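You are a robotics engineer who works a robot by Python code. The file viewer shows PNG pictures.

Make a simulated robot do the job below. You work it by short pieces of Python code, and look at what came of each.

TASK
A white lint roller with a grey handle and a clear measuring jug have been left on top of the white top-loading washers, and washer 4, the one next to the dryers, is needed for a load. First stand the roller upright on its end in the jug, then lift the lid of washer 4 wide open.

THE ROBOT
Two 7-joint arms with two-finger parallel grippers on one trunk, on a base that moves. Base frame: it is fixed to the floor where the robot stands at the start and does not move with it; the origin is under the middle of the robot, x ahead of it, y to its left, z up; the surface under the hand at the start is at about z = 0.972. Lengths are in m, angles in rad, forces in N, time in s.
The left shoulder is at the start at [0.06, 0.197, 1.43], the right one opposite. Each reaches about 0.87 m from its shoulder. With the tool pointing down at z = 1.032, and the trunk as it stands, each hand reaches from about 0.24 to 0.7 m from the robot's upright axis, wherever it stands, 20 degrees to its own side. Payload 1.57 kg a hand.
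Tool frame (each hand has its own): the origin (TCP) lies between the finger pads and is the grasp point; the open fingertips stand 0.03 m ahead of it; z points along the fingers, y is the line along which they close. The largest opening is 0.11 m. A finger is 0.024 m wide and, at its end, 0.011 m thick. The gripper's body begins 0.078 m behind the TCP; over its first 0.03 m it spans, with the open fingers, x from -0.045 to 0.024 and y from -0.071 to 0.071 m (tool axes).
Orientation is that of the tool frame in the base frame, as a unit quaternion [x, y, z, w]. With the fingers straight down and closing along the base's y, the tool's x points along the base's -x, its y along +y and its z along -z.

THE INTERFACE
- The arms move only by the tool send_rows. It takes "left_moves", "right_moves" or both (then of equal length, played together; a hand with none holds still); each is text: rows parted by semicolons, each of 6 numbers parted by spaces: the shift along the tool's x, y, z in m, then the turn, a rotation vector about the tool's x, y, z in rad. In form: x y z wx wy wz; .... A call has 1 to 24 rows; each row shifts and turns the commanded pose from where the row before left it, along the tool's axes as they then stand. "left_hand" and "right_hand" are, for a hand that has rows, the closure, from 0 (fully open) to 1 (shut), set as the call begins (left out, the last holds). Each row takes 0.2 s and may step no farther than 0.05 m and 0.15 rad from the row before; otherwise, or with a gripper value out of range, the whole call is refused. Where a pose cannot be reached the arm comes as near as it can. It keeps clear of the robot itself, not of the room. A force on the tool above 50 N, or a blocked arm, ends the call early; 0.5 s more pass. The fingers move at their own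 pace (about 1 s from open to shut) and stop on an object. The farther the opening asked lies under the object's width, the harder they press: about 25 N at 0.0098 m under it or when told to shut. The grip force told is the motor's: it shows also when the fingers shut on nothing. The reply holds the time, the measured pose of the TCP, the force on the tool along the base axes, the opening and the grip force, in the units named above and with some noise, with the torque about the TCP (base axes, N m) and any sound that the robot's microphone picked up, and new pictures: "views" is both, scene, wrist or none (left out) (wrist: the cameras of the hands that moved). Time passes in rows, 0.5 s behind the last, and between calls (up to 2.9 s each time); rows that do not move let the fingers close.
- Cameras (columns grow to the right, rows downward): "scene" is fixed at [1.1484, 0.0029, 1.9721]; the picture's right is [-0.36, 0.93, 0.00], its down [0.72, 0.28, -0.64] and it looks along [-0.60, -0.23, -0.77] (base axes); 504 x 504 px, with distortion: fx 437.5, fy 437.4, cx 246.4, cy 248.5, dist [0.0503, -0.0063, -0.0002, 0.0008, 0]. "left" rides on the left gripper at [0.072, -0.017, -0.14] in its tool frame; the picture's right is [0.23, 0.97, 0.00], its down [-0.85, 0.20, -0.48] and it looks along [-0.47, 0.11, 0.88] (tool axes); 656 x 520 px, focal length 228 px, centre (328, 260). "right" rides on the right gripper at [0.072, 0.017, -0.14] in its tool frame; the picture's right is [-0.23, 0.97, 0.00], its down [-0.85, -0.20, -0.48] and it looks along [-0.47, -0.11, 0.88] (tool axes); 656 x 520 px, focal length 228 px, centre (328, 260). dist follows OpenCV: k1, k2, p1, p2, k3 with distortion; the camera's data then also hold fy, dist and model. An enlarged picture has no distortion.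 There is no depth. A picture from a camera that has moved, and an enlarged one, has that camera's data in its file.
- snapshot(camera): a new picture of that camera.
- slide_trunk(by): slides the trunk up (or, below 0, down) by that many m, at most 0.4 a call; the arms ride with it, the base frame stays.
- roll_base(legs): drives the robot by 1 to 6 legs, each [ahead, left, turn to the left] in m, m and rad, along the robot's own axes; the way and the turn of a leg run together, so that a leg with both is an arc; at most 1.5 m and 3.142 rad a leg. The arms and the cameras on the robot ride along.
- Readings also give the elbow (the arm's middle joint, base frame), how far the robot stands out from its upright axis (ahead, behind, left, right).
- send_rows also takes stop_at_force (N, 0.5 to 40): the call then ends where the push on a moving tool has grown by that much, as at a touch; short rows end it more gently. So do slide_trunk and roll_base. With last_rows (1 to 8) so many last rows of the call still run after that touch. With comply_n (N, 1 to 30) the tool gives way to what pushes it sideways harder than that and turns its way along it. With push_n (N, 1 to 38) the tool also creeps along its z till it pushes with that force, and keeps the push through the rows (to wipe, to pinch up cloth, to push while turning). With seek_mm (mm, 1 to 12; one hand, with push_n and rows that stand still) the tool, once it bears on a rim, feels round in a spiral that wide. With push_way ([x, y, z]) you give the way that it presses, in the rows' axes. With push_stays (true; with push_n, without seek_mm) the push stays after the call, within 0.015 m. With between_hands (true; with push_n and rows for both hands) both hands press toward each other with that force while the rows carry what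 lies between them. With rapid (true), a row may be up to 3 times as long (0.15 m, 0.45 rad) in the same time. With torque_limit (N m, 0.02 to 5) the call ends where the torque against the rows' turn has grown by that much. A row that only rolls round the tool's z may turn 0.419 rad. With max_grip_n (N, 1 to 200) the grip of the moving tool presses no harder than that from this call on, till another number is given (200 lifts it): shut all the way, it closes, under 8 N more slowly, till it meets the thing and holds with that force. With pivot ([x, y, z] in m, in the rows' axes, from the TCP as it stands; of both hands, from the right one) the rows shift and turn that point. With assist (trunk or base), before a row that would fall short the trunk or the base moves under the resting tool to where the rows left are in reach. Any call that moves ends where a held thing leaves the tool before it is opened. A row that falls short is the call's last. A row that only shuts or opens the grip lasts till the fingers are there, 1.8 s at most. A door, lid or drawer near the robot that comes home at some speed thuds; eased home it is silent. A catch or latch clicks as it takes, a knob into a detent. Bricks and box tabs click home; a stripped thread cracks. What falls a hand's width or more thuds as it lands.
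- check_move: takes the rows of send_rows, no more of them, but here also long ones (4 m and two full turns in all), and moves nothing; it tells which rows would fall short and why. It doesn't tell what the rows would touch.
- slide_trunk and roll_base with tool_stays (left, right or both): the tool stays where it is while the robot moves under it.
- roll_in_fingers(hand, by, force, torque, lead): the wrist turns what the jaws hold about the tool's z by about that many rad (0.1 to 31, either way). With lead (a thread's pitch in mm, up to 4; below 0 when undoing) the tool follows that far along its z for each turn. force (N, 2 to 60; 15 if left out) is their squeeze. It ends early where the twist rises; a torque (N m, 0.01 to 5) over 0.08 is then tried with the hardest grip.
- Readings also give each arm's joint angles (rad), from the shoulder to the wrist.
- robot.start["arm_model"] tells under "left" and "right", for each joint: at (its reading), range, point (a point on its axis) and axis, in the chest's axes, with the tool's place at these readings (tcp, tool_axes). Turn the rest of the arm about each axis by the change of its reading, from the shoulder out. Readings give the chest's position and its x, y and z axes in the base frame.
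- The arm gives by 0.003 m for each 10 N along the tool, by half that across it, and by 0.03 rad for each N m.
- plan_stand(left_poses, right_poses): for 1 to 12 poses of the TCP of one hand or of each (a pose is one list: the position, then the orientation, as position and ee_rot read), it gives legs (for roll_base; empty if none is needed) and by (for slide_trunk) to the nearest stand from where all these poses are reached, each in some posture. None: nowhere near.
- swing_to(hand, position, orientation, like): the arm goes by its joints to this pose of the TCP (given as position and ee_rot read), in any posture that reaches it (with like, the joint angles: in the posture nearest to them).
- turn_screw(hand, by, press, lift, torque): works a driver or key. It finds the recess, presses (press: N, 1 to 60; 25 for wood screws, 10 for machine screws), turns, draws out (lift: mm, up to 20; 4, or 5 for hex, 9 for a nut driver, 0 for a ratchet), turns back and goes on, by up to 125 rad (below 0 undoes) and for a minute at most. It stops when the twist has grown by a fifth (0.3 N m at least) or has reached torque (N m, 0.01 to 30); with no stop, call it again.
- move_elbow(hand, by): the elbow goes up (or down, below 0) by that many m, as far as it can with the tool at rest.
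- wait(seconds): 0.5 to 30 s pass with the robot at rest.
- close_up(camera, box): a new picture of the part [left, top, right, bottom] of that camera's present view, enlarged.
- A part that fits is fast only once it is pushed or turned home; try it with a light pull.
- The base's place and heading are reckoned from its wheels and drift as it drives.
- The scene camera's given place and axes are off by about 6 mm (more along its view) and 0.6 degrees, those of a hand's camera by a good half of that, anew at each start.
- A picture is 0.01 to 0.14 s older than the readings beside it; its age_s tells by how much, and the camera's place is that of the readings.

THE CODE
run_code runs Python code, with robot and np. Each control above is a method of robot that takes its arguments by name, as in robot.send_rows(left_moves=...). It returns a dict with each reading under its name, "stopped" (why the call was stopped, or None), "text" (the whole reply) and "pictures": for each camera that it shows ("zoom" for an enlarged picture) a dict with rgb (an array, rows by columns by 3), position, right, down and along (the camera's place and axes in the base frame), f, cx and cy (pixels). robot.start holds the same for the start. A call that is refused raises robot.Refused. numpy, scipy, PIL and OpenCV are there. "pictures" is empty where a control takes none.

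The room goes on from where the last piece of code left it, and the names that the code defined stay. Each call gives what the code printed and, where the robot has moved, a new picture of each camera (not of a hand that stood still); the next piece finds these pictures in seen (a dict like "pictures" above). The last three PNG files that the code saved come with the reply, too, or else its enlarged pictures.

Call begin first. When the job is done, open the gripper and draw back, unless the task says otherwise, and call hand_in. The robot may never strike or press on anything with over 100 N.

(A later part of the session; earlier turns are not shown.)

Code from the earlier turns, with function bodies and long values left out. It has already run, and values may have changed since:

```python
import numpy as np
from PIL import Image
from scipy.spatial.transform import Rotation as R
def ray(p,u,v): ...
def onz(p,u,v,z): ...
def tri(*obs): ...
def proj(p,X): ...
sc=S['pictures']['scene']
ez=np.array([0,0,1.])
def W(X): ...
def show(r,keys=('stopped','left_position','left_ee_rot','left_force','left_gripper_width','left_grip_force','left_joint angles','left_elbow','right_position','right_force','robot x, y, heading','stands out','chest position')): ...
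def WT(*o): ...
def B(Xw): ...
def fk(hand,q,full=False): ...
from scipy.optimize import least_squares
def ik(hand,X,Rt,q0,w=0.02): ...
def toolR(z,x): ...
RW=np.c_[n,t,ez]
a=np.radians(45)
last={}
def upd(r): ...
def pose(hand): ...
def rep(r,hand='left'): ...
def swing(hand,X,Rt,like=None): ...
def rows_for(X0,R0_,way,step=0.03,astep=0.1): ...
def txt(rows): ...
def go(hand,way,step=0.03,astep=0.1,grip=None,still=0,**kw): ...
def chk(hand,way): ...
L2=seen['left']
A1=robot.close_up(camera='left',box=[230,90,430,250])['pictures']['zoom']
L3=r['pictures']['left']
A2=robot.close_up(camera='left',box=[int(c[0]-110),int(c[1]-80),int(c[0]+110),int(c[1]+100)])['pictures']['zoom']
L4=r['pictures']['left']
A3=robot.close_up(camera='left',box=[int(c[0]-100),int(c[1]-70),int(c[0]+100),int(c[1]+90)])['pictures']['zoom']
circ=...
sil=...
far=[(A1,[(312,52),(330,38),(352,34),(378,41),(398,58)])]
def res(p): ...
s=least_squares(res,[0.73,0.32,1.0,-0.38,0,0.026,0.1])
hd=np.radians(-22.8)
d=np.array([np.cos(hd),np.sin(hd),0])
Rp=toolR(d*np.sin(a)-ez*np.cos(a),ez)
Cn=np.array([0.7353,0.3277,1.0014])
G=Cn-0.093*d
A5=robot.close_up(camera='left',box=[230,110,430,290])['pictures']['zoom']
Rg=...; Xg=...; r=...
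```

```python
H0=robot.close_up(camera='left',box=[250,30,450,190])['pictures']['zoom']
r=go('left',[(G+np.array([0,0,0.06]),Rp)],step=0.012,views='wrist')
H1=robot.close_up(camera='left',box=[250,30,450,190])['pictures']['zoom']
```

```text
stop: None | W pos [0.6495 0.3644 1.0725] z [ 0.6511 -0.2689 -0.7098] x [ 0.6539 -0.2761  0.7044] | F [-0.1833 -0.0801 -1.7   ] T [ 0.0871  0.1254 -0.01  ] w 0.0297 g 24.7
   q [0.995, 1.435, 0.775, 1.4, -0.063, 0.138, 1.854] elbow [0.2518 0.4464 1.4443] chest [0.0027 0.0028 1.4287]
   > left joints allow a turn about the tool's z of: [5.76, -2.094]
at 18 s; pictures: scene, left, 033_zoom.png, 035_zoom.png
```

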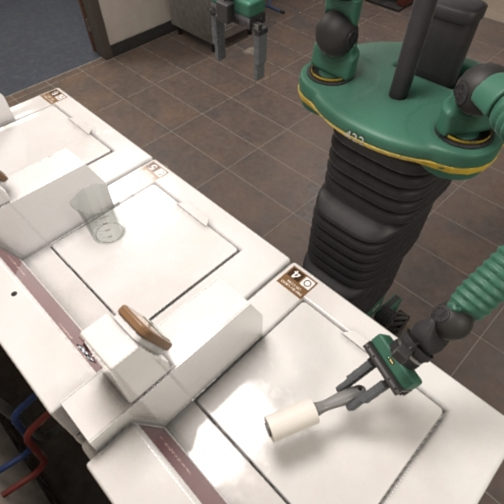

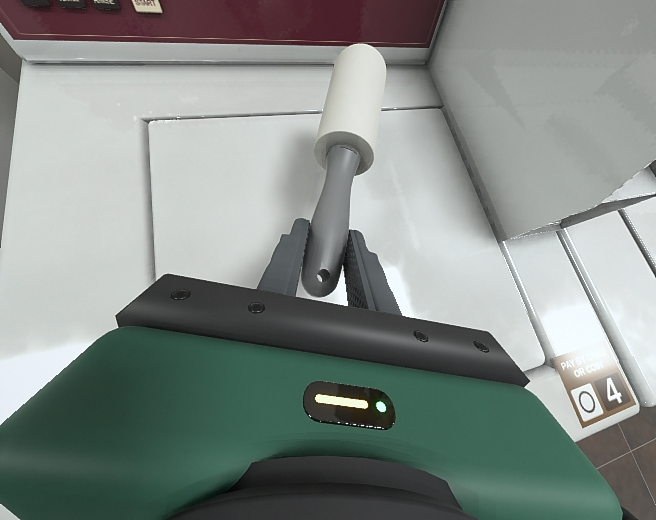

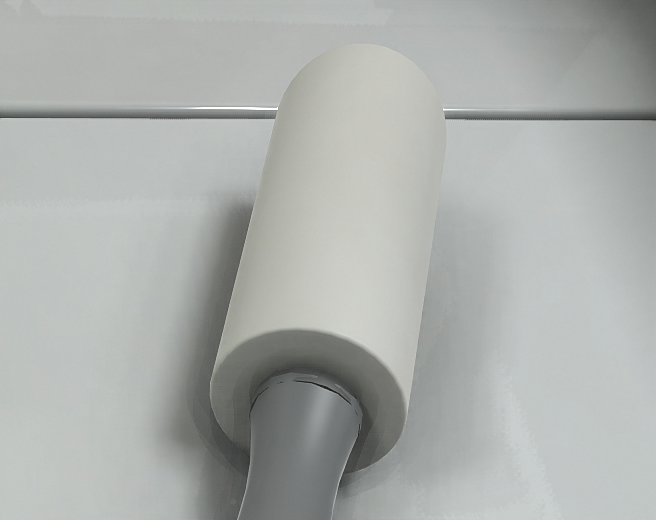

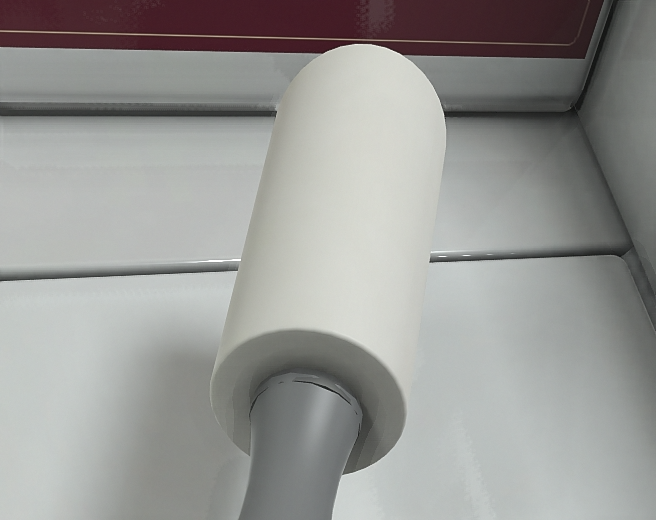

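```python
# roller in tool frame
d_t=Rg.T@d; Cn_t=Rg.T@(Cn-Xg); print(d_t,Cn_t)
Rup=Rp@R.from_rotvec([0,0,np.pi]).as_matrix()
Xh=np.array([0.54,0.36,1.36])
way=[(Xh,Rp)]+[(Xh,Rp@R.from_rotvec([0,0,k*np.pi/4]).as_matrix()) for k in (1,2,3,4)]
chk('left',way)
r=go('left',way[:1],step=0.025)
r=go('left',way[1:],astep=0.14,views='both')
print(pose('left')[1]@d_t)
```

```text
[0.7054 0.0001 0.7088] [ 0.0596 -0.001   0.0721]
every row is in reach
stop: None | W pos [0.5388 0.3575 1.3584] z [ 0.6539 -0.2754 -0.7047] x [ 0.6504 -0.2712  0.7095] | F [-0.0631 -0.355  -1.3   ] T [ 0.0688  0.1174 -0.01  ] w 0.0297 g 24.9
   q [1.522, 0.627, 1.154, 1.967, 0.187, 0.405, 1.993] elbow [0.1011 0.3895 1.6754] chest [0.0017 0.0017 1.4287]
   > left joints allow a turn about the tool's z of: [6.109, -1.571]
stop: None | W pos [0.5394 0.3619 1.3614] z [ 0.6519 -0.2772 -0.7058] x [-0.65    0.2751 -0.7084] | F [ 0.5498  0.2403 -0.9   ] T [-0.0149  0.059   0.02  ] w 0.0297 g 25.2
   q [1.648, 1.145, 1.602, 1.946, -1.023, 0.665, -0.195] elbow [0.0735 0.4829 1.5611] chest [0.0017 0.0027 1.4268]
   > left joints allow a turn about the tool's z of: [2.967, -4.712]
[ 0.0037 -0.0023 -1.    ]
at 27 s; pictures: scene, left
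```

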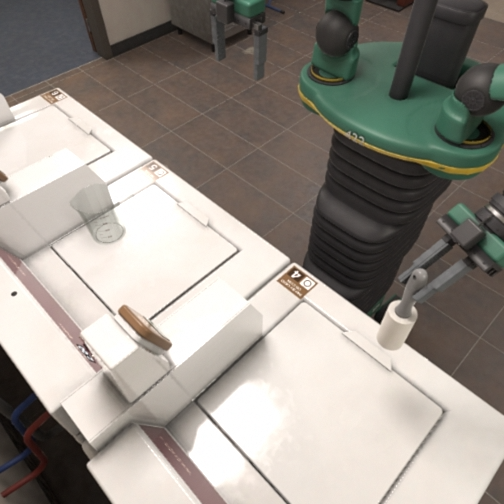

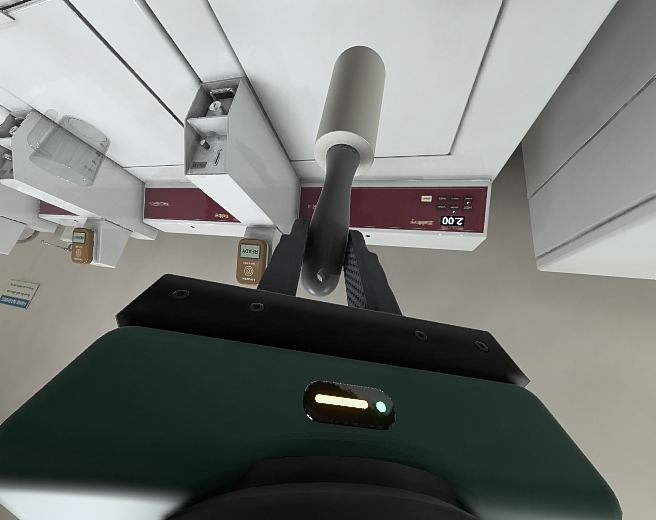

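```python
L5=seen['left']
print('coin top L',WT((L5,226,174),(L3,524,87),(L2,589,72)))
print('coin top R',WT((L5,185,173),(L3,615,84),(L2,650,73)))
print('coin bottom L',WT((L5,244,77),(L3,404,237),(L2,457,205)))
r=go('left',[(np.array([0.50,0.33,1.43]),Rup)],step=0.025)
r=upd(robot.roll_base(legs=[[0,-0.72,0]]));rep(r);print(W(r['right_position']),r['robot x, y, heading'])
```

```text
coin top L (array([0.6939, 0.0955, 1.1658]), [0.0005, 0.0005, 0.0009])
coin top R (array([ 0.6949, -0.0023,  1.1639]), [0.0033, 0.0022, 0.0017])
coin bottom L (array([0.6531, 0.1037, 0.9711]), [0.0028, 0.0031, 0.003])
stop: None | W pos [0.4998 0.3287 1.4301] z [ 0.6505 -0.2782 -0.7068] x [-0.6522  0.2723 -0.7074] | F [ 0.4351 -0.2464 -1.7   ] T [ 0.0092  0.004  -0.02  ] w 0.0297 g 24.9
   q [1.792, 1.049, 1.833, 2.044, -0.906, 0.761, -0.122] elbow [0.0333 0.4633 1.5916] chest [0.0009 0.0018 1.4277]
   > left joints allow a turn about the tool's z of: [3.142, -4.538]
stop: None | W pos [ 0.4945 -0.3884  1.4301] z [ 0.6501 -0.274  -0.7087] x [-0.6519  0.2782 -0.7055] | F [-0.057   0.6299 -2.1   ] T [ 0.0487 -0.0115  0.02  ] w 0.0297 g 24.9
   q [1.791, 1.04, 1.834, 2.047, -0.908, 0.757, -0.115] elbow [ 0.0302 -0.2541  1.5963] chest [-0.0052 -0.7137  1.4284]
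[ 0.3856 -0.9367  1.4866] [-0.2886, -0.6532, -0.415]
at 33 s; pictures: scene, right, left
```

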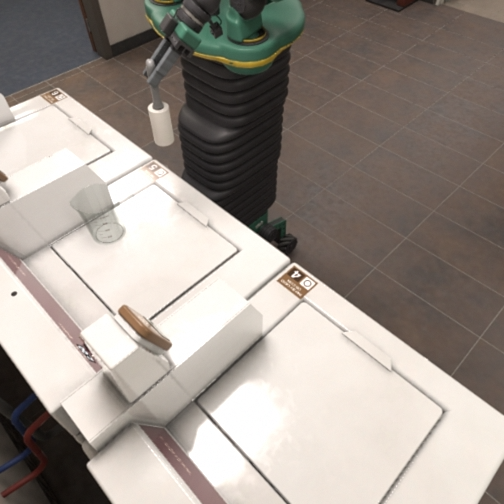

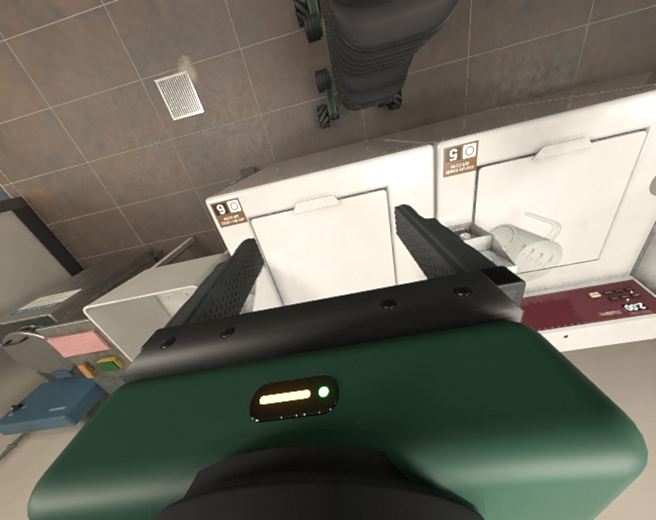

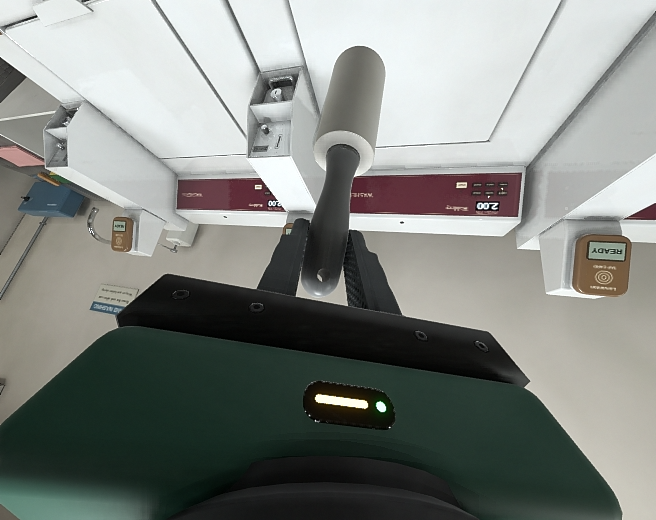

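```python
J0=np.array([0.715,-0.46,1.05])
def zoomat(cam,pic,X,hw=60):
    c=proj(pic,B(X));hh=hw*520/656 if cam!='scene' else hw
    Wd,Hd=(656,520) if cam!='scene' else (504,504)
    cx=np.clip(c[0],hw,Wd-hw);cy=np.clip(c[1],hh,Hd-hh)
    return robot.close_up(camera=cam,box=[int(cx-hw),int(cy-hh),int(cx+hw),int(cy+hh)])['pictures']['zoom']
Jr=zoomat('right',seen['right'],J0,60)
r=go('left',[(np.array([0.64,-0.31,1.40]),Rup)],step=0.025,views='wrist')
Ja=zoomat('left',r['pictures']['left'],J0,85)
r=go('left',[(np.array([0.60,-0.52,1.40]),Rup)],step=0.025,views='wrist')
Jb=zoomat('left',r['pictures']['left'],J0,85)
```

```text
stop: None | W pos [ 0.6413 -0.3081  1.4031] z [ 0.6524 -0.2727 -0.7071] x [-0.6516  0.2747 -0.7071] | F [ 0.   0.  -1.9] T [ 0.004  -0.0092  0.05  ] w 0.0297 g 24.8
   q [1.285, 1.201, 1.567, 1.358, -0.932, 0.902, -0.4] elbow [ 0.172  -0.2502  1.5404] chest [-0.0044 -0.7117  1.4273]
   > left joints allow a turn about the tool's z of: [2.618, -4.363]
stop: None | W pos [ 0.5975 -0.5197  1.3974] z [ 0.652  -0.2732 -0.7073] x [-0.6511  0.2763 -0.7069] | F [-0.5783  0.0747 -1.1   ] T [-0.0183 -0.008   0.    ] w 0.0297 g 25.6
   q [1.218, 0.808, 1.484, 1.923, -1.096, 0.501, 0.323] elbow [ 0.1672 -0.312   1.6386] chest [-0.0047 -0.7138  1.4269]
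   > left joints allow a turn about the tool's z of: [3.491, -4.189]
at 37 s; pictures: scene, left, 044_zoom.png, 046_zoom.png, 048_zoom.png
```

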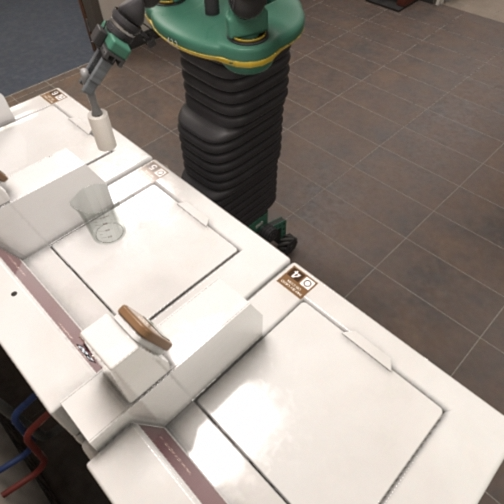

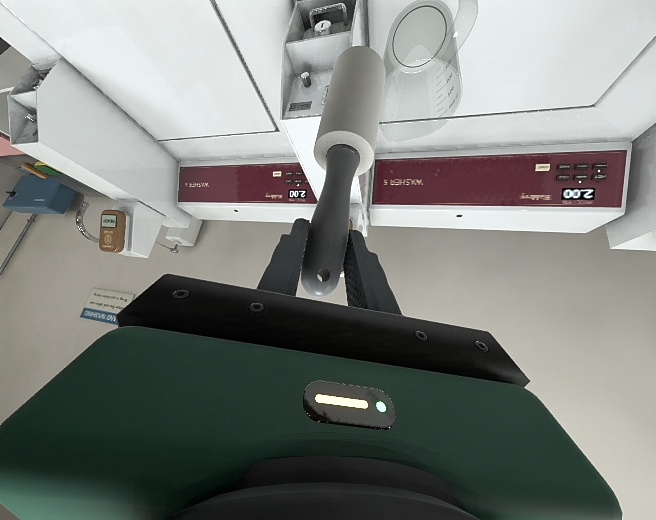

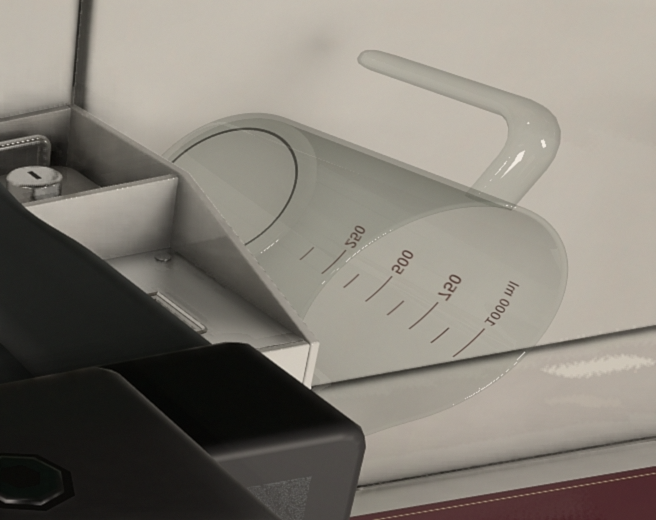

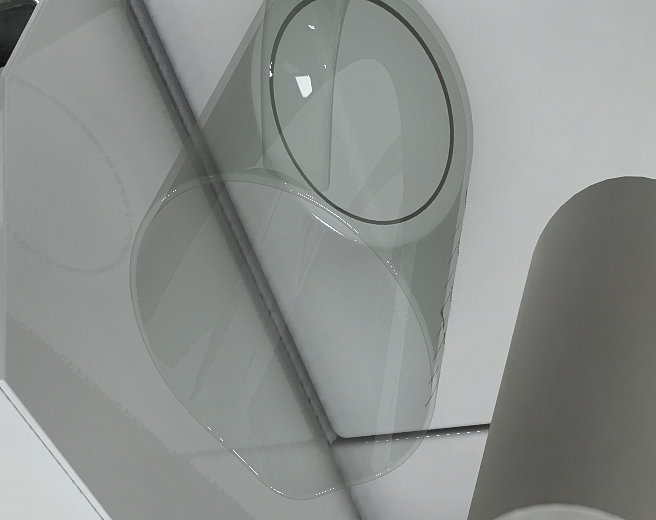

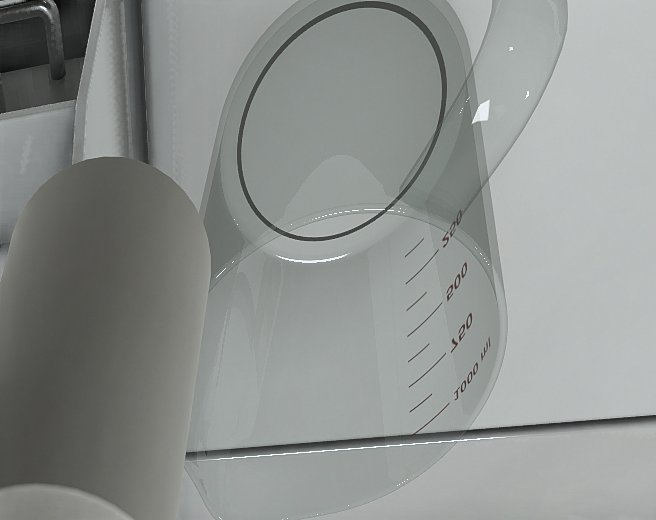

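```python
def fitcirc(obs,x0):
    def res(p):
        return np.array([np.linalg.norm(W(onz(pic,u,v,p[2]))[:2]-p[:2])-p[3] for pic,uv in obs for u,v in uv])
    s=least_squares(res,x0);return s.x,np.abs(s.fun).max()
ring=[(Ja,[(272,80),(280,140),(320,198),(385,223),(430,198),(452,135),(440,65),(400,13),(290,17)]),
      (Jb,[(239,155),(255,92),(300,33),(370,4),(425,27),(445,92),(425,162),(375,216),(315,239),(260,215)])]
rim=[(Ja,[(131,268),(145,220),(180,183),(225,173),(285,184),(345,220),(400,282),(435,365),(420,448),(150,340)]),
     (Jb,[(215,286),(260,247),(320,215),(380,205),(440,218),(490,262),(507,322),(495,385),(460,435)])]
print(fitcirc(ring,[0.715,-0.46,0.975,0.04]));print(fitcirc(rim,[0.715,-0.46,1.13,0.055]))
print('lid5 br',WT((Ja,338,437),(seen['left'],371,124)))
print('ring right cam',fitcirc(ring+[(Jr,[(174,160),(205,138),(245,128),(283,140),(297,170),(285,208),(248,243)])],[0.715,-0.46,0.975,0.04]))
```

```text
(array([ 0.7126, -0.461 ,  0.979 ,  0.0403]), np.float64(0.0027140428614501333))
(array([ 0.7127, -0.46  ,  1.122 ,  0.0586]), np.float64(0.002394662774316214))
lid5 br (array([ 0.8711, -0.5472,  0.966 ]), [0.0004, 0.0004])
ring right cam (array([ 0.7158, -0.4633,  0.9695,  0.0414]), np.float64(0.004549669089714499))
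at 37 s; pictures: none, as the robot has not moved
```

```python
Jc=np.array([0.714,-0.461,0])
off=Rup@(Cn_t+0.103*d_t);print(off)   # TCP -> bottom end
def tcp_for(zb): return Jc+np.array([0,0,zb])-off
r=go('left',[(np.array([0.62,-0.44,1.39]),Rup),(tcp_for(1.17),Rup),(tcp_for(1.145),Rup)],step=0.02,views='both')
zs=zoomat('scene',sc,np.array([0.714,-0.461,1.17]),70)
zl=robot.close_up(camera='left',box=[240,0,470,190])['pictures']['zoom']
zr=zoomat('right',robot.snapshot(camera='right')['pictures']['right'],np.array([0.714,-0.461,1.13]),90)
```

```text
[ 0.008  -0.0044 -0.1962]
stop: None | W pos [ 0.7061 -0.4549  1.3402] z [ 0.6565 -0.2753 -0.7023] x [-0.6503  0.2652 -0.7119] | F [-0.2919  0.4181 -0.9   ] T [-0.004   0.0092  0.01  ] w 0.0297 g 25.1
   q [0.958, 1.154, 1.335, 1.435, -1.117, 0.621, 0.0] elbow [ 0.2481 -0.299   1.5491] chest [-0.004  -0.7109  1.4269]
   > left joints allow a turn about the tool's z of: [2.967, -4.363]
at 40 s; pictures: scene, left, 051_zoom.png, 052_zoom.png, 054_zoom.png
```

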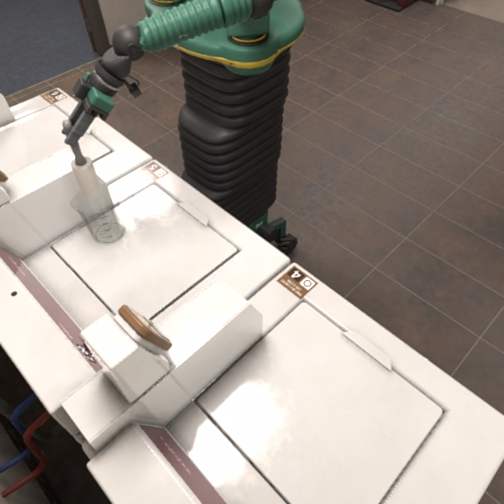

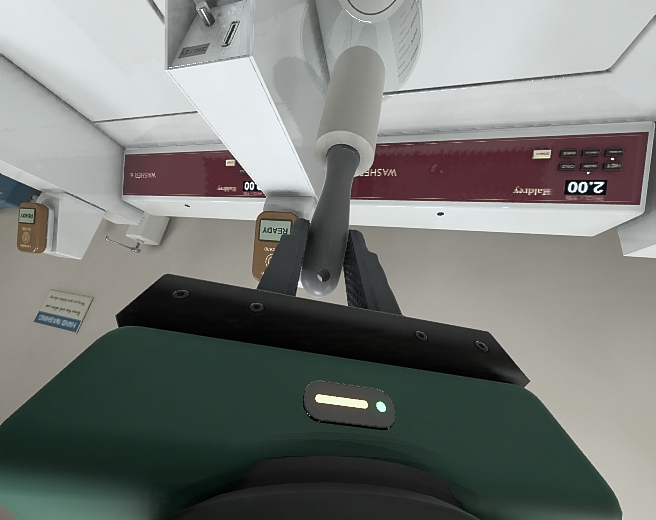

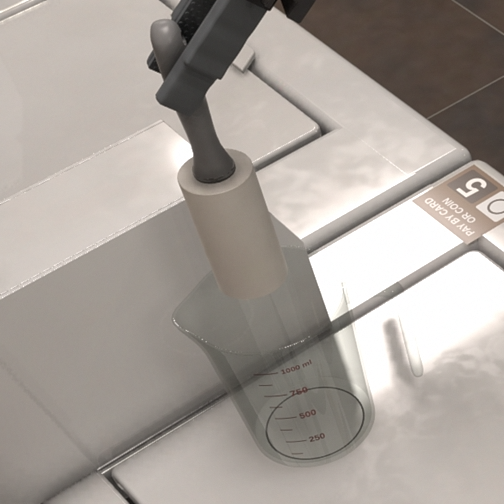

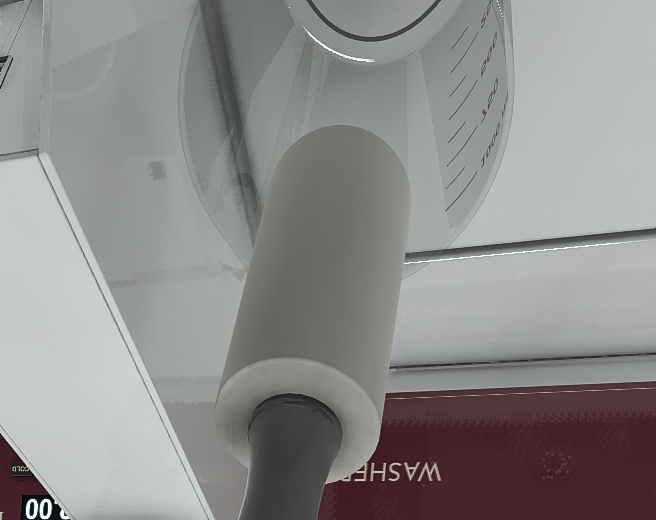

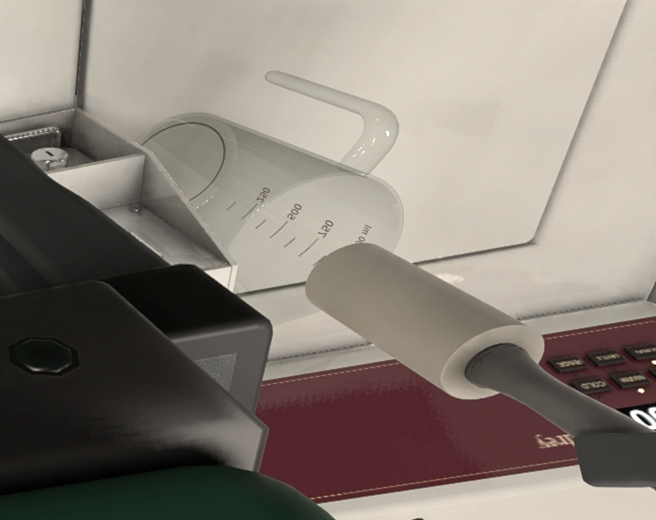

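```python
def plane(pic,l1,l2):
    # plane through camera and cylinder axis from two silhouette lines
    ns=[]
    for l in (l1,l2):
        m=np.cross(ray(pic,*l[0])[1],ray(pic,*l[1])[1]);ns.append(m/np.linalg.norm(m))
    m=ns[0]+ns[1];return W(m/np.linalg.norm(m))
for nm,m in (('scene',plane(zs,[(178,183),(222,284)],[(252,165),(286,268)])),('left',plane(zl,[(219,388),(269,186)],[(383,420),(410,200)])),('right',plane(zr,[(322,311),(453,391)],[(376,248),(524,324)]))):
    print(nm,m,'tilt deg',np.degrees(np.arcsin(m[2])))
from PIL import ImageDraw
def overlay(pic,curves,name):
    im=Image.fromarray(pic['rgb']).convert('RGB');dr=ImageDraw.Draw(im)
    for c,col in curves: dr.line([tuple(proj(pic,B(x))) for x in c],fill=col,width=1)
    im.save(name)
def circle(C,rad): return [np.array(C)+rad*np.array([np.cos(u),np.sin(u),0]) for u in np.linspace(0,2*np.pi,50)]
X,Rt=pose('left');C=X+Rt@Cn_t
cv=[(circle(C,0.026),'red'),(circle(C-[0,0,0.098],0.026),'red'),(circle(Jc+[0,0,1.122],0.0586),'blue'),(circle(Jc+[0,0,0.977],0.0403),'blue')]
overlay(zs,cv,'o1.png');overlay(zl,cv,'o2.png');overlay(zr,cv,'o3.png')
```

```text
scene [ 0.9444 -0.3286 -0.0118] tilt deg -0.6753841636654981
left [0.2934 0.956  0.0021] tilt deg 0.11859452117012581
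right [ 0.7663 -0.6415  0.0349] tilt deg 1.998417642614844
at 40 s; pictures: o1.png, o2.png, o3.png
```

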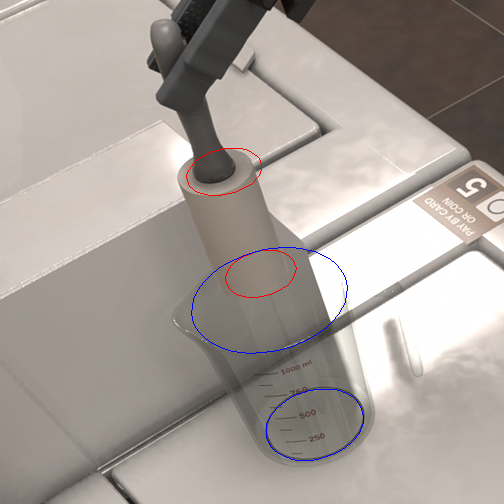

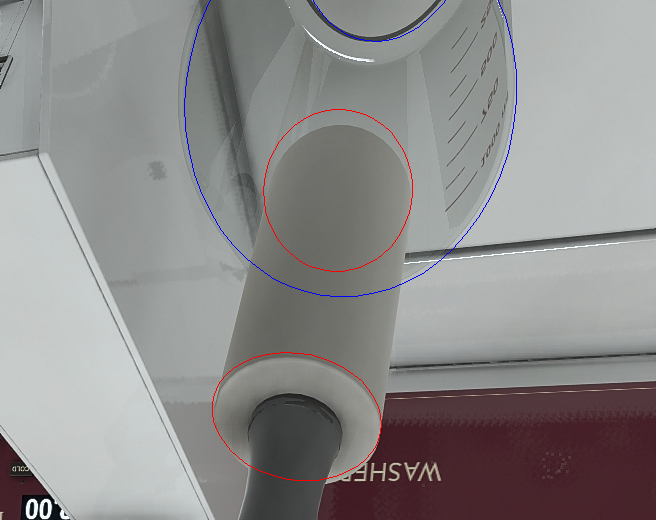

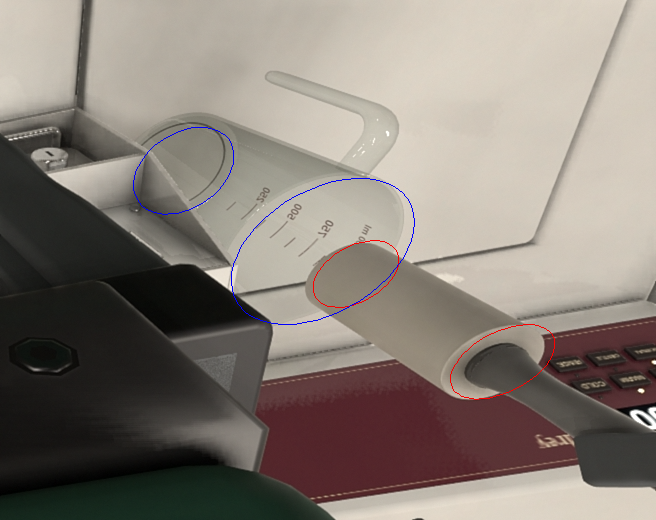

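```python
Jc=np.array([0.711,-0.461,0])
r=go('left',[(tcp_for(1.01),Rup)],step=0.012,stop_at_force=4)
if not r['stopped']:
    r=upd(robot.wait(seconds=1));rep(r)
    r=go('left',[(tcp_for(0.99),Rup)],step=0.003,stop_at_force=2.5,views='both')
zs=zoomat('scene',sc,np.array([0.714,-0.461,1.09]),55)
```

```text
stop: None | W pos [ 0.7031 -0.4568  1.2043] z [ 0.6518 -0.2743 -0.707 ] x [-0.6499  0.2785 -0.7072] | F [ 1.105 -0.281 -1.6  ] T [ 0.012  -0.0275  0.01  ] w 0.0297 g 25.7
   q [0.897, 1.3, 1.1, 1.477, -1.316, 0.365, 0.11] elbow [ 0.2711 -0.3003  1.4969] chest [-0.0038 -0.7109  1.4266]
   > left joints allow a turn about the tool's z of: [3.142, -4.887]
stop: None | W pos [ 0.7031 -0.4568  1.2044] z [ 0.6518 -0.2743 -0.707 ] x [-0.6499  0.2785 -0.7072] | F [-0.5321  0.9679 -1.1   ] T [-0.0057  0.063  -0.01  ] w 0.0297 g 25.3
   q [0.897, 1.299, 1.1, 1.477, -1.316, 0.367, 0.11] elbow [ 0.2711 -0.3003  1.4969] chest [-0.0039 -0.7111  1.4266]
stop: None | W pos [ 0.7037 -0.4575  1.1892] z [ 0.6482 -0.2748 -0.7101] x [-0.6526  0.28   -0.7041] | F [ 0.6584 -0.2579 -1.2   ] T [ 0.0012  0.0223 -0.04  ] w 0.0297 g 25.2
   q [0.885, 1.319, 1.068, 1.468, -1.333, 0.333, 0.119] elbow [ 0.2732 -0.3049  1.4894] chest [-0.0038 -0.7111  1.4266]
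   > left joints allow a turn about the tool's z of: [3.142, -4.887]
at 48 s; pictures: scene, left, 059_zoom.png
```

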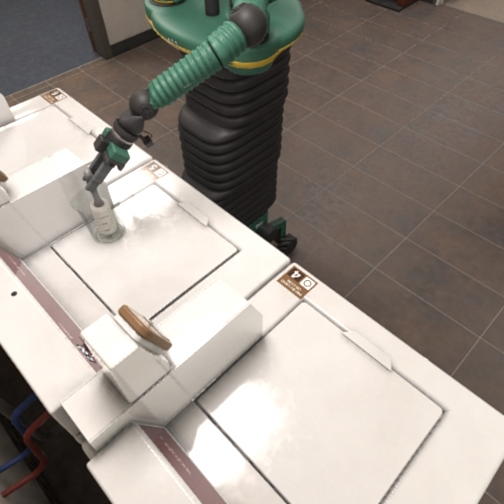

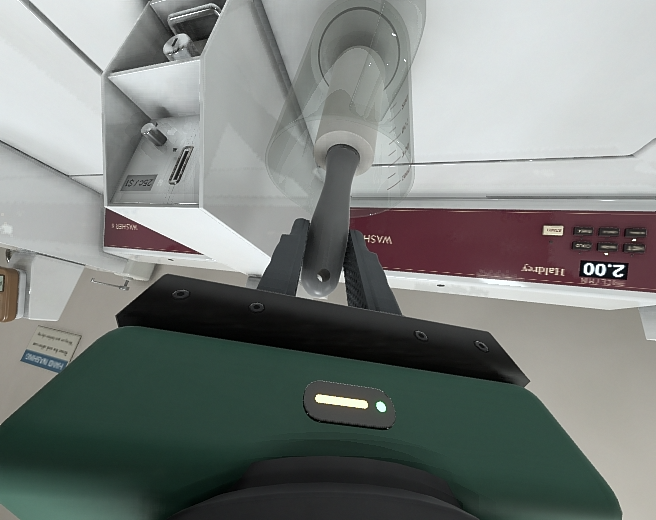

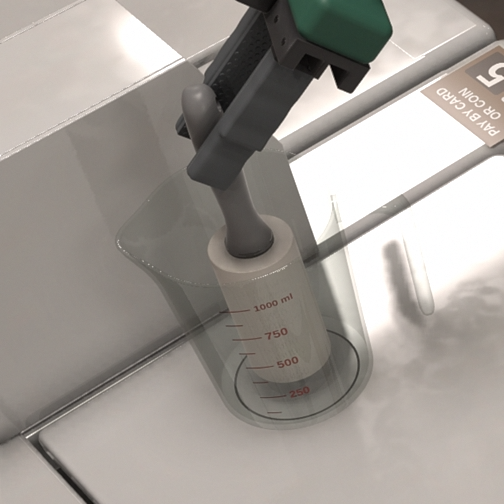

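```python
r=go('left',[(tcp_for(0.968),Rup)],step=0.0012,stop_at_force=2.5,views='both')
r=upd(robot.wait(seconds=1));rep(r)
zs=zoomat('scene',sc,np.array([0.714,-0.461,1.09]),55)
```

```text
stop: stopped in row 18 (left hand): the force on the tool changed by as much as was asked; the commanded pose now lies on the row's line, as far along as the tool got | W pos [ 0.7023 -0.4555  1.1713] z [ 0.6502 -0.2675 -0.7111] x [-0.6568  0.2725 -0.7031] | F [-0.5837  0.8362  0.3   ] T [-0.008   0.0183  0.    ] w 0.0297 g 25.7
   q [0.862, 1.325, 1.014, 1.464, -1.36, 0.286, 0.164] elbow [ 0.275  -0.3056  1.4871] chest [-0.0038 -0.7112  1.4266]
   > left joints allow a turn about the tool's z of: [3.142, -4.887]
   > stopped in row 18 (left hand): the force on the tool changed by as much as was asked; the commanded pose now lies on the row's line, as far along as the tool got
stop: None | W pos [ 0.7021 -0.4556  1.1713] z [ 0.6518 -0.2695 -0.7089] x [-0.6547  0.2719 -0.7053] | F [-0.6299 -0.057  -0.3   ] T [0.0183 0.008  0.    ] w 0.0297 g 24.9
   q [0.862, 1.325, 1.014, 1.463, -1.36, 0.286, 0.164] elbow [ 0.2748 -0.3051  1.4843] chest [-0.0042 -0.7112  1.4266]
at 53 s; pictures: scene, left, 063_zoom.png
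```

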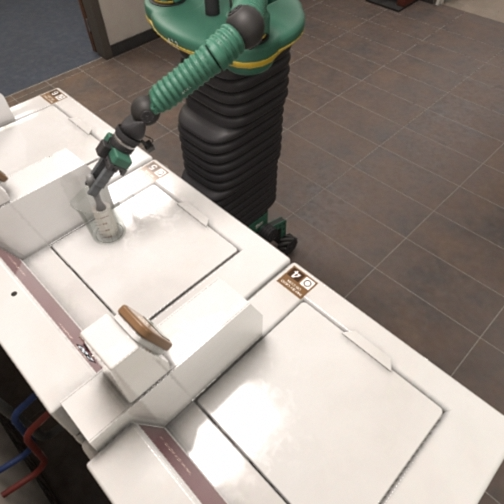

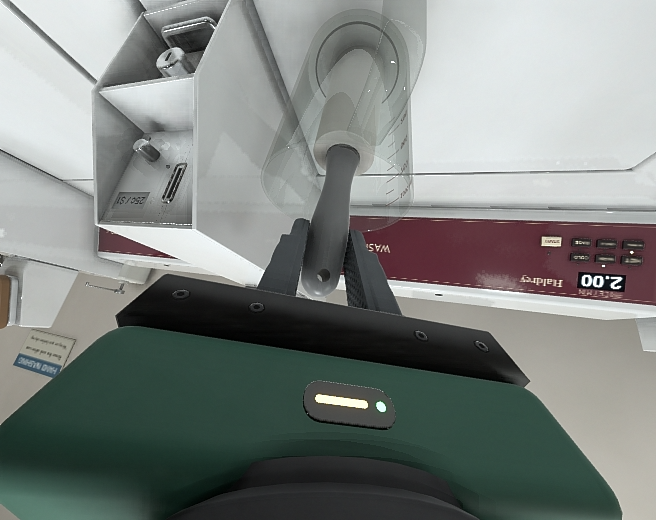

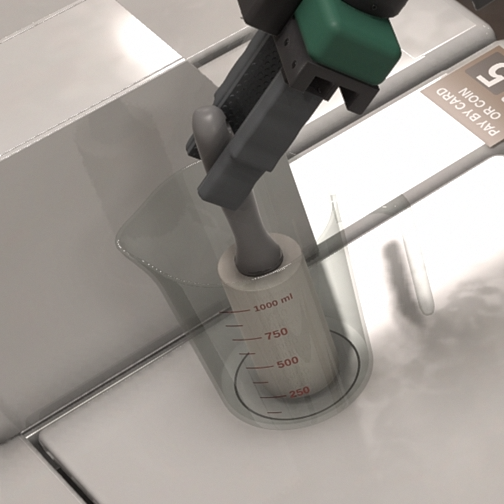

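```python
r=go('left',[],still=5,grip=0.66)
r=go('left',[],still=5,grip=0.42,views='both')
zs=zoomat('scene',sc,np.array([0.714,-0.461,1.09]),55)
```

```text
stop: None | W pos [ 0.7021 -0.4558  1.1714] z [ 0.6515 -0.269  -0.7094] x [-0.6554  0.2715 -0.7048] | F [ 0.1032  0.2634 -0.2   ] T [0.   0.   0.01] w 0.0376 g 0.0
   q [0.862, 1.326, 1.016, 1.463, -1.356, 0.29, 0.161] elbow [ 0.2748 -0.3051  1.4843] chest [-0.0042 -0.7112  1.4266]
   > left joints allow a turn about the tool's z of: [3.142, -4.887]
stop: None | W pos [ 0.7021 -0.4561  1.1715] z [ 0.6502 -0.2682 -0.7109] x [-0.6578  0.2695 -0.7033] | F [-0.1717  0.1432  0.1   ] T [-0.0052 -0.0132  0.01  ] w 0.064 g 0.1
   q [0.862, 1.328, 1.019, 1.461, -1.354, 0.291, 0.157] elbow [ 0.2742 -0.3038  1.4854] chest [-0.0042 -0.7112  1.4266]
   > left joints allow a turn about the tool's z of: [3.142, -4.887]
at 56 s; pictures: scene, left, 067_zoom.png
```

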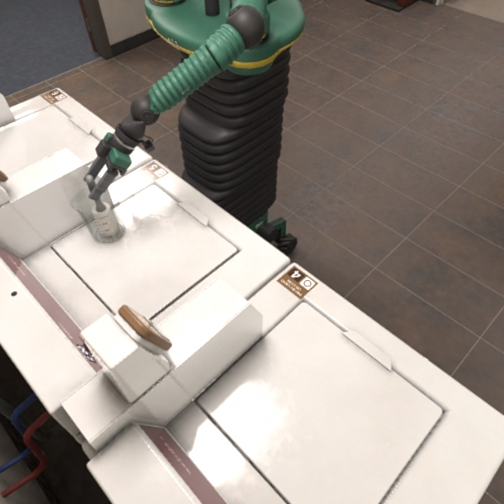

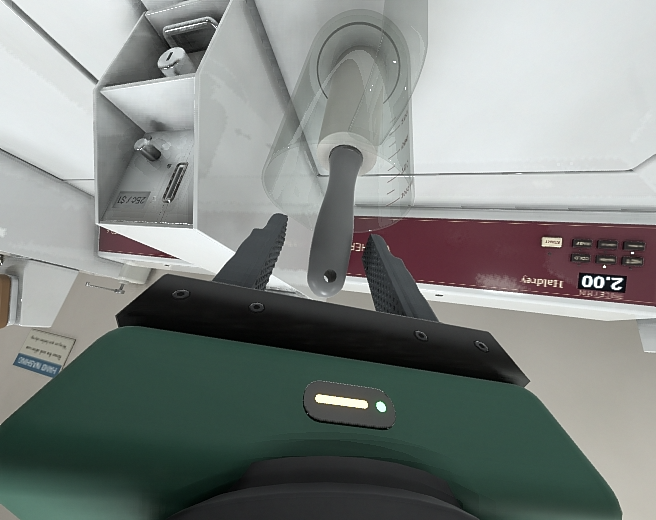

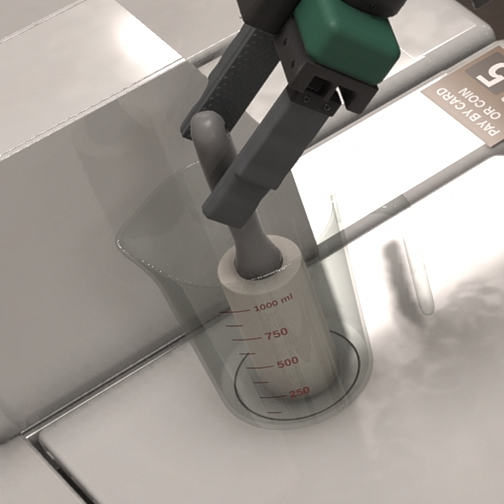

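```python
X,Rt=pose('left')
r=go('left',[(X-0.08*Rt[:,2],Rup)],step=0.012)
r=go('left',[(np.array([0.52,-0.39,1.33]),Rup)],step=0.025,views='both')
zs=zoomat('scene',sc,np.array([0.714,-0.461,1.09]),55)
```

```text
stop: None | W pos [ 0.6492 -0.4352  1.2258] z [ 0.6515 -0.2808 -0.7047] x [-0.6496  0.2734 -0.7094] | F [ 0.0516  0.1317 -0.1   ] T [ 0.0183  0.008  -0.02  ] w 0.064 g 0.1
   q [1.063, 1.161, 1.086, 1.712, -1.297, 0.283, 0.148] elbow [ 0.2245 -0.2793  1.536 ] chest [-0.004  -0.713   1.4269]
   > left joints allow a turn about the tool's z of: [3.142, -5.061]
stop: None | W pos [ 0.5198 -0.3902  1.3299] z [ 0.6555 -0.2734 -0.704 ] x [-0.6494  0.2718 -0.7102] | F [ 0.0285 -0.3149  0.1   ] T [ 0.0183  0.008  -0.01  ] w 0.064 g 0.0
   q [1.646, 1.03, 1.499, 2.11, -1.084, 0.459, -0.052] elbow [ 0.0692 -0.2482  1.5854] chest [-0.0053 -0.7124  1.4273]
   > left joints allow a turn about the tool's z of: [3.142, -4.887]
at 60 s; pictures: scene, left, 071_zoom.png
```

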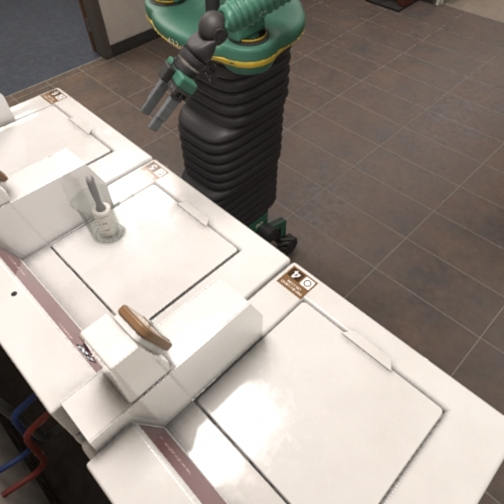

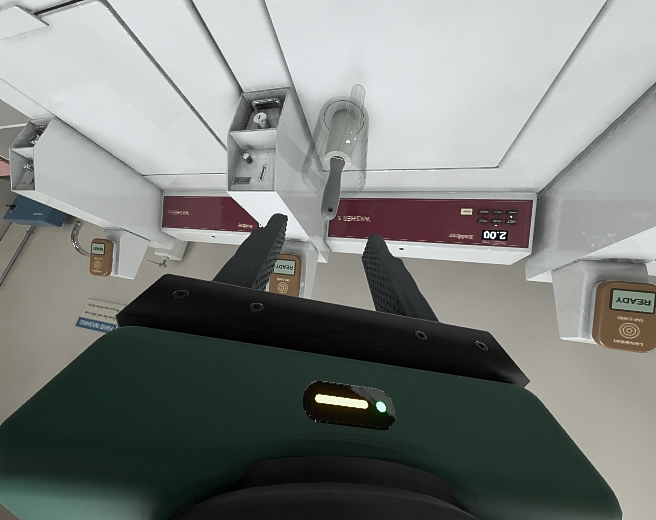

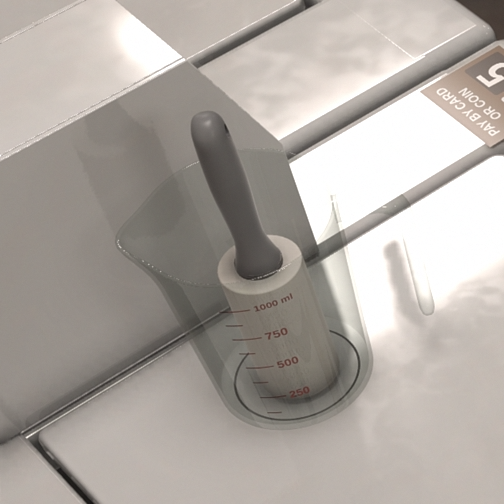

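```python
r=go('left',[(np.array([0.45,-0.42,1.36]),Rup)],step=0.025)
r=upd(robot.roll_base(legs=[[-0.12,0.72,0]]));rep(r);print(r['robot x, y, heading'])
def chest():
    return W(last['chest position']), RW.T@np.array(last['chest axes'])
def ikw(hand,X,Rt,q0,C=None):
    c,Rc=chest()
    if C is not None:c=np.array(C)
    q,e=ik(hand,Rc.T@(np.array(X)-c),Rc.T@Rt,np.array(q0,float));return q,round(e,4),Rc@fk(hand,q,1)[2][3]+c
print(chest())
for sy in (1,-1):
  Rl=toolR([1,0,0],[0,sy,0])
  for zc in (1.43,1.3,1.2,1.1):
    print(sy,zc,ikw('left',[0.46,0.315,0.97],Rl,[1.0,1.5,0.5,1.8,0,-0.5,-sy*1.5],[-0.12,0,zc]))
```

```text
stop: None | W pos [ 0.4513 -0.4191  1.3614] z [ 0.647  -0.2732 -0.7118] x [-0.654   0.281  -0.7023] | F [1.1396 0.3889 0.3   ] T [ 0.0303 -0.0195 -0.01  ] w 0.064 g 0.1
   q [1.909, 0.976, 1.742, 2.339, -1.026, 0.499, 0.002] elbow [ 0.0041 -0.2647  1.6087] chest [-0.0054 -0.7113  1.4266]
   > left joints allow a turn about the tool's z of: [3.142, -4.887]
stop: None | W pos [0.3248 0.2952 1.3613] z [ 0.6519 -0.2645 -0.7107] x [-0.657   0.271  -0.7035] | F [ 0.5152 -0.4297 -0.1   ] T [0.0143 0.0172 0.    ] w 0.064 g 0.0
   q [1.908, 0.977, 1.742, 2.337, -1.026, 0.501, 0.0] elbow [-0.1234  0.4429  1.6084] chest [-0.1284 -0.0022  1.426 ]
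[-0.1198, 0.0478, -0.404]
(array([-0.1284, -0.0022,  1.426 ]), array([[ 0.6868, -0.7268, -0.0002],
       [ 0.7268,  0.6868, -0.0022],
       [ 0.0017,  0.0014,  1.    ]]))
1 1.43 (array([-0.4928,  2.2281,  0.2021,  0.2313, -0.5624, -0.8365, -1.3735]), np.float64(0.2201), array([-0.0084,  0.2425,  1.2146]))
1 1.3 (array([-0.178 ,  1.7527,  0.5496,  1.0775, -0.7625, -1.0001, -1.7765]), np.float64(0.0005), array([0.0284, 0.3413, 1.2164]))
1 1.2 (array([-0.0326,  1.5041,  0.6889,  1.4182, -0.6855, -0.9427, -1.9523]), np.float64(0.0003), array([0.0131, 0.3813, 1.1958]))
1 1.1 (array([ 0.0489,  1.2669,  0.7908,  1.6125, -0.5472, -0.861 , -2.0215]), np.float64(0.0002), array([-0.0075,  0.392 ,  1.1715]))
-1 1.43 (array([-0.4915,  2.2283,  0.2108,  0.2314, -0.571 , -0.8359,  1.7668]), np.float64(0.2202), array([-0.0084,  0.2425,  1.2146]))
-1 1.3 (array([-0.162 ,  1.7627,  0.5779,  1.0774, -0.785 , -0.987 ,  1.3491]), np.float64(0.0006), array([0.0256, 0.3441, 1.2139]))
-1 1.2 (array([-0.0088,  1.5245,  0.7267,  1.4181, -0.7041, -0.9227,  1.1593]), np.float64(0.0003), array([0.0088, 0.386 , 1.1903]))
-1 1.1 (array([ 0.0758,  1.2942,  0.8345,  1.6125, -0.555 , -0.8414,  1.0775]), np.float64(0.0002), array([-0.0116,  0.3982,  1.1643]))
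at 66 s; pictures: scene, right, left
```

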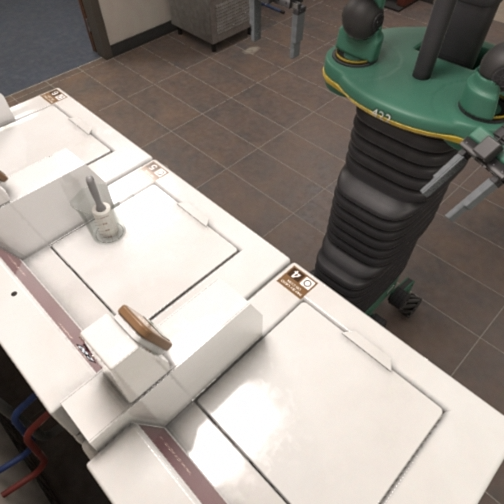

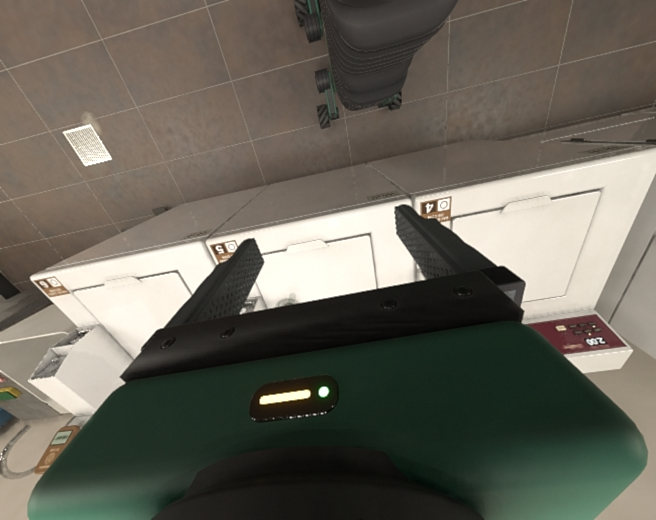

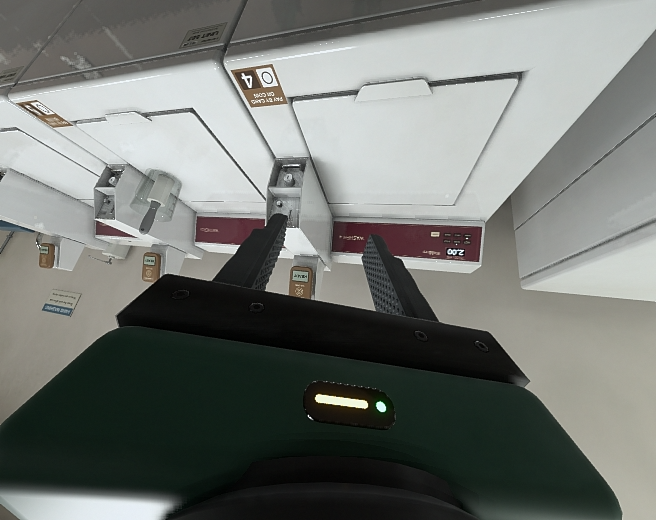

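```python
def chest():
    return W(last['chest position']), RW.T@np.array(last['chest axes']).T
r=upd(robot.slide_trunk(by=-0.2));rep(r)
for sy in (1,-1):
  Rl=toolR([1,0,0],[0,sy,0])
  for X in ([0.35,0.315,1.0],[0.46,0.315,0.97]):
    print(sy,X,ikw('left',X,Rl,[1.0,1.5,0.8,1.8,-0.5,-0.8,-sy*1.5]))
```

```text
stop: None | W pos [0.3249 0.2944 1.1614] z [ 0.6521 -0.2627 -0.7112] x [-0.6572  0.2719 -0.703 ] | F [-0.2803  0.6414 -1.    ] T [-0.0212  0.0235 -0.03  ] w 0.064 g 0.0
   q [1.906, 0.977, 1.737, 2.339, -1.033, 0.497, 0.005] elbow [-0.1247  0.4442  1.4062] chest [-0.1303 -0.0038  1.2293]
1 [0.35, 0.315, 1.0] (array([ 1.2082,  1.3831,  0.4617,  2.3043, -0.9578, -1.4432, -2.2411]), np.float64(0.0003), array([0.0475, 0.4812, 1.2565]))
1 [0.46, 0.315, 0.97] (array([ 0.9769,  1.4632,  0.5526,  1.9406, -0.7791, -1.3097, -2.1143]), np.float64(0.0002), array([0.1128, 0.4448, 1.2331]))
-1 [0.35, 0.315, 1.0] (array([ 1.244 ,  1.4013,  0.4859,  2.3043, -0.972 , -1.4106,  0.8776]), np.float64(0.0003), array([0.038 , 0.4855, 1.2512]))
-1 [0.46, 0.315, 0.97] (array([ 1.0112,  1.4851,  0.5838,  1.9405, -0.7987, -1.2809,  0.9975]), np.float64(0.0002), array([0.1049, 0.4506, 1.2269]))
at 69 s; pictures: scene, right, left
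```

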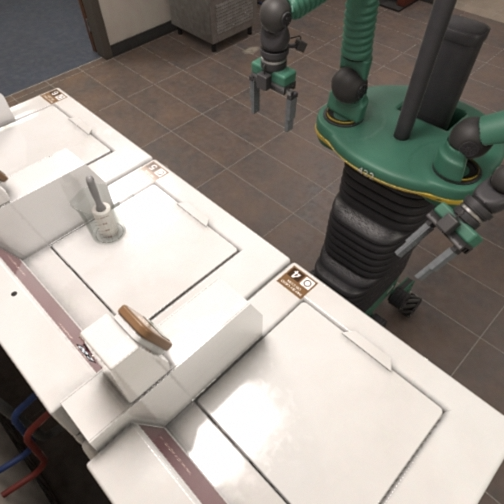

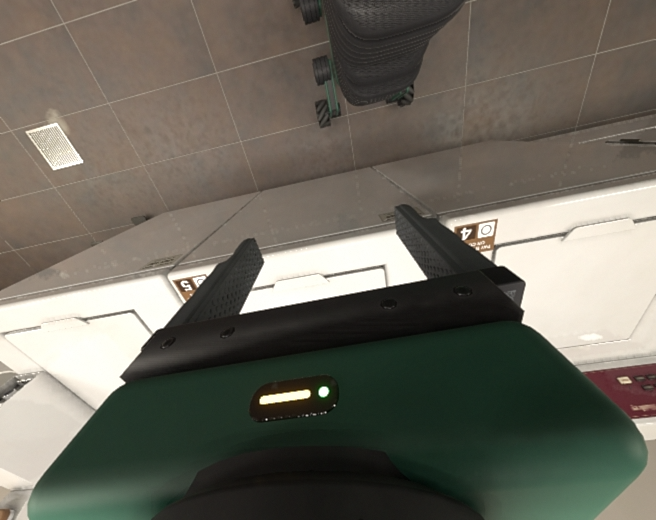

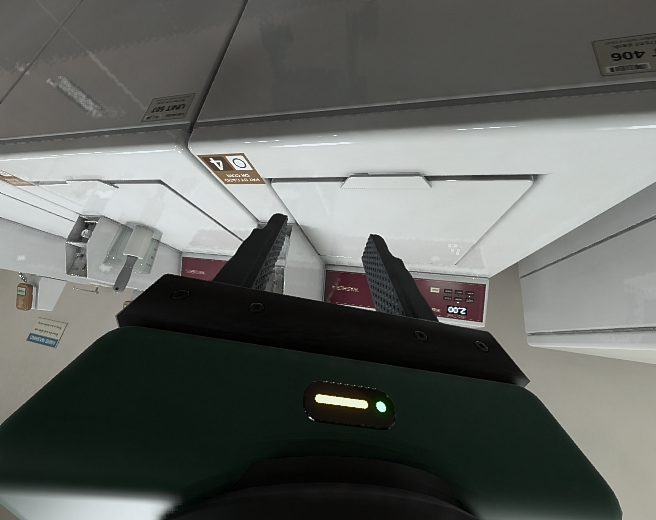

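```python
T0=zoomat('left',seen['left'],np.array([0.49,0.315,0.975]),70)
Rl=toolR([1,0,0],[0,-1,0])
way=[(np.array([0.35,0.315,1.10]),Rl),(np.array([0.35,0.315,0.985]),Rl)]
chk('left',way)
r=go('left',way,step=0.025,astep=0.12,views='both')
T1=zoomat('left',r['pictures']['left'],np.array([0.49,0.315,0.975]),90)
```

```text
every row is in reach
stop: None | W pos [0.3502 0.312  0.9848] z [ 1.     -0.004   0.0027] x [-0.004  -1.     -0.0016] | F [ 1.105 -0.281  0.4  ] T [ 0.004  -0.0092 -0.02  ] w 0.064 g 0.1
   q [1.864, 1.892, 0.782, 2.293, -1.15, -0.731, 0.461] elbow [-0.134   0.4722  1.1033] chest [-0.128  -0.0032  1.2244]
   > left joints allow a turn about the tool's z of: [4.363, -2.967]
at 74 s; pictures: scene, left, 078_zoom.png, 081_zoom.png
```

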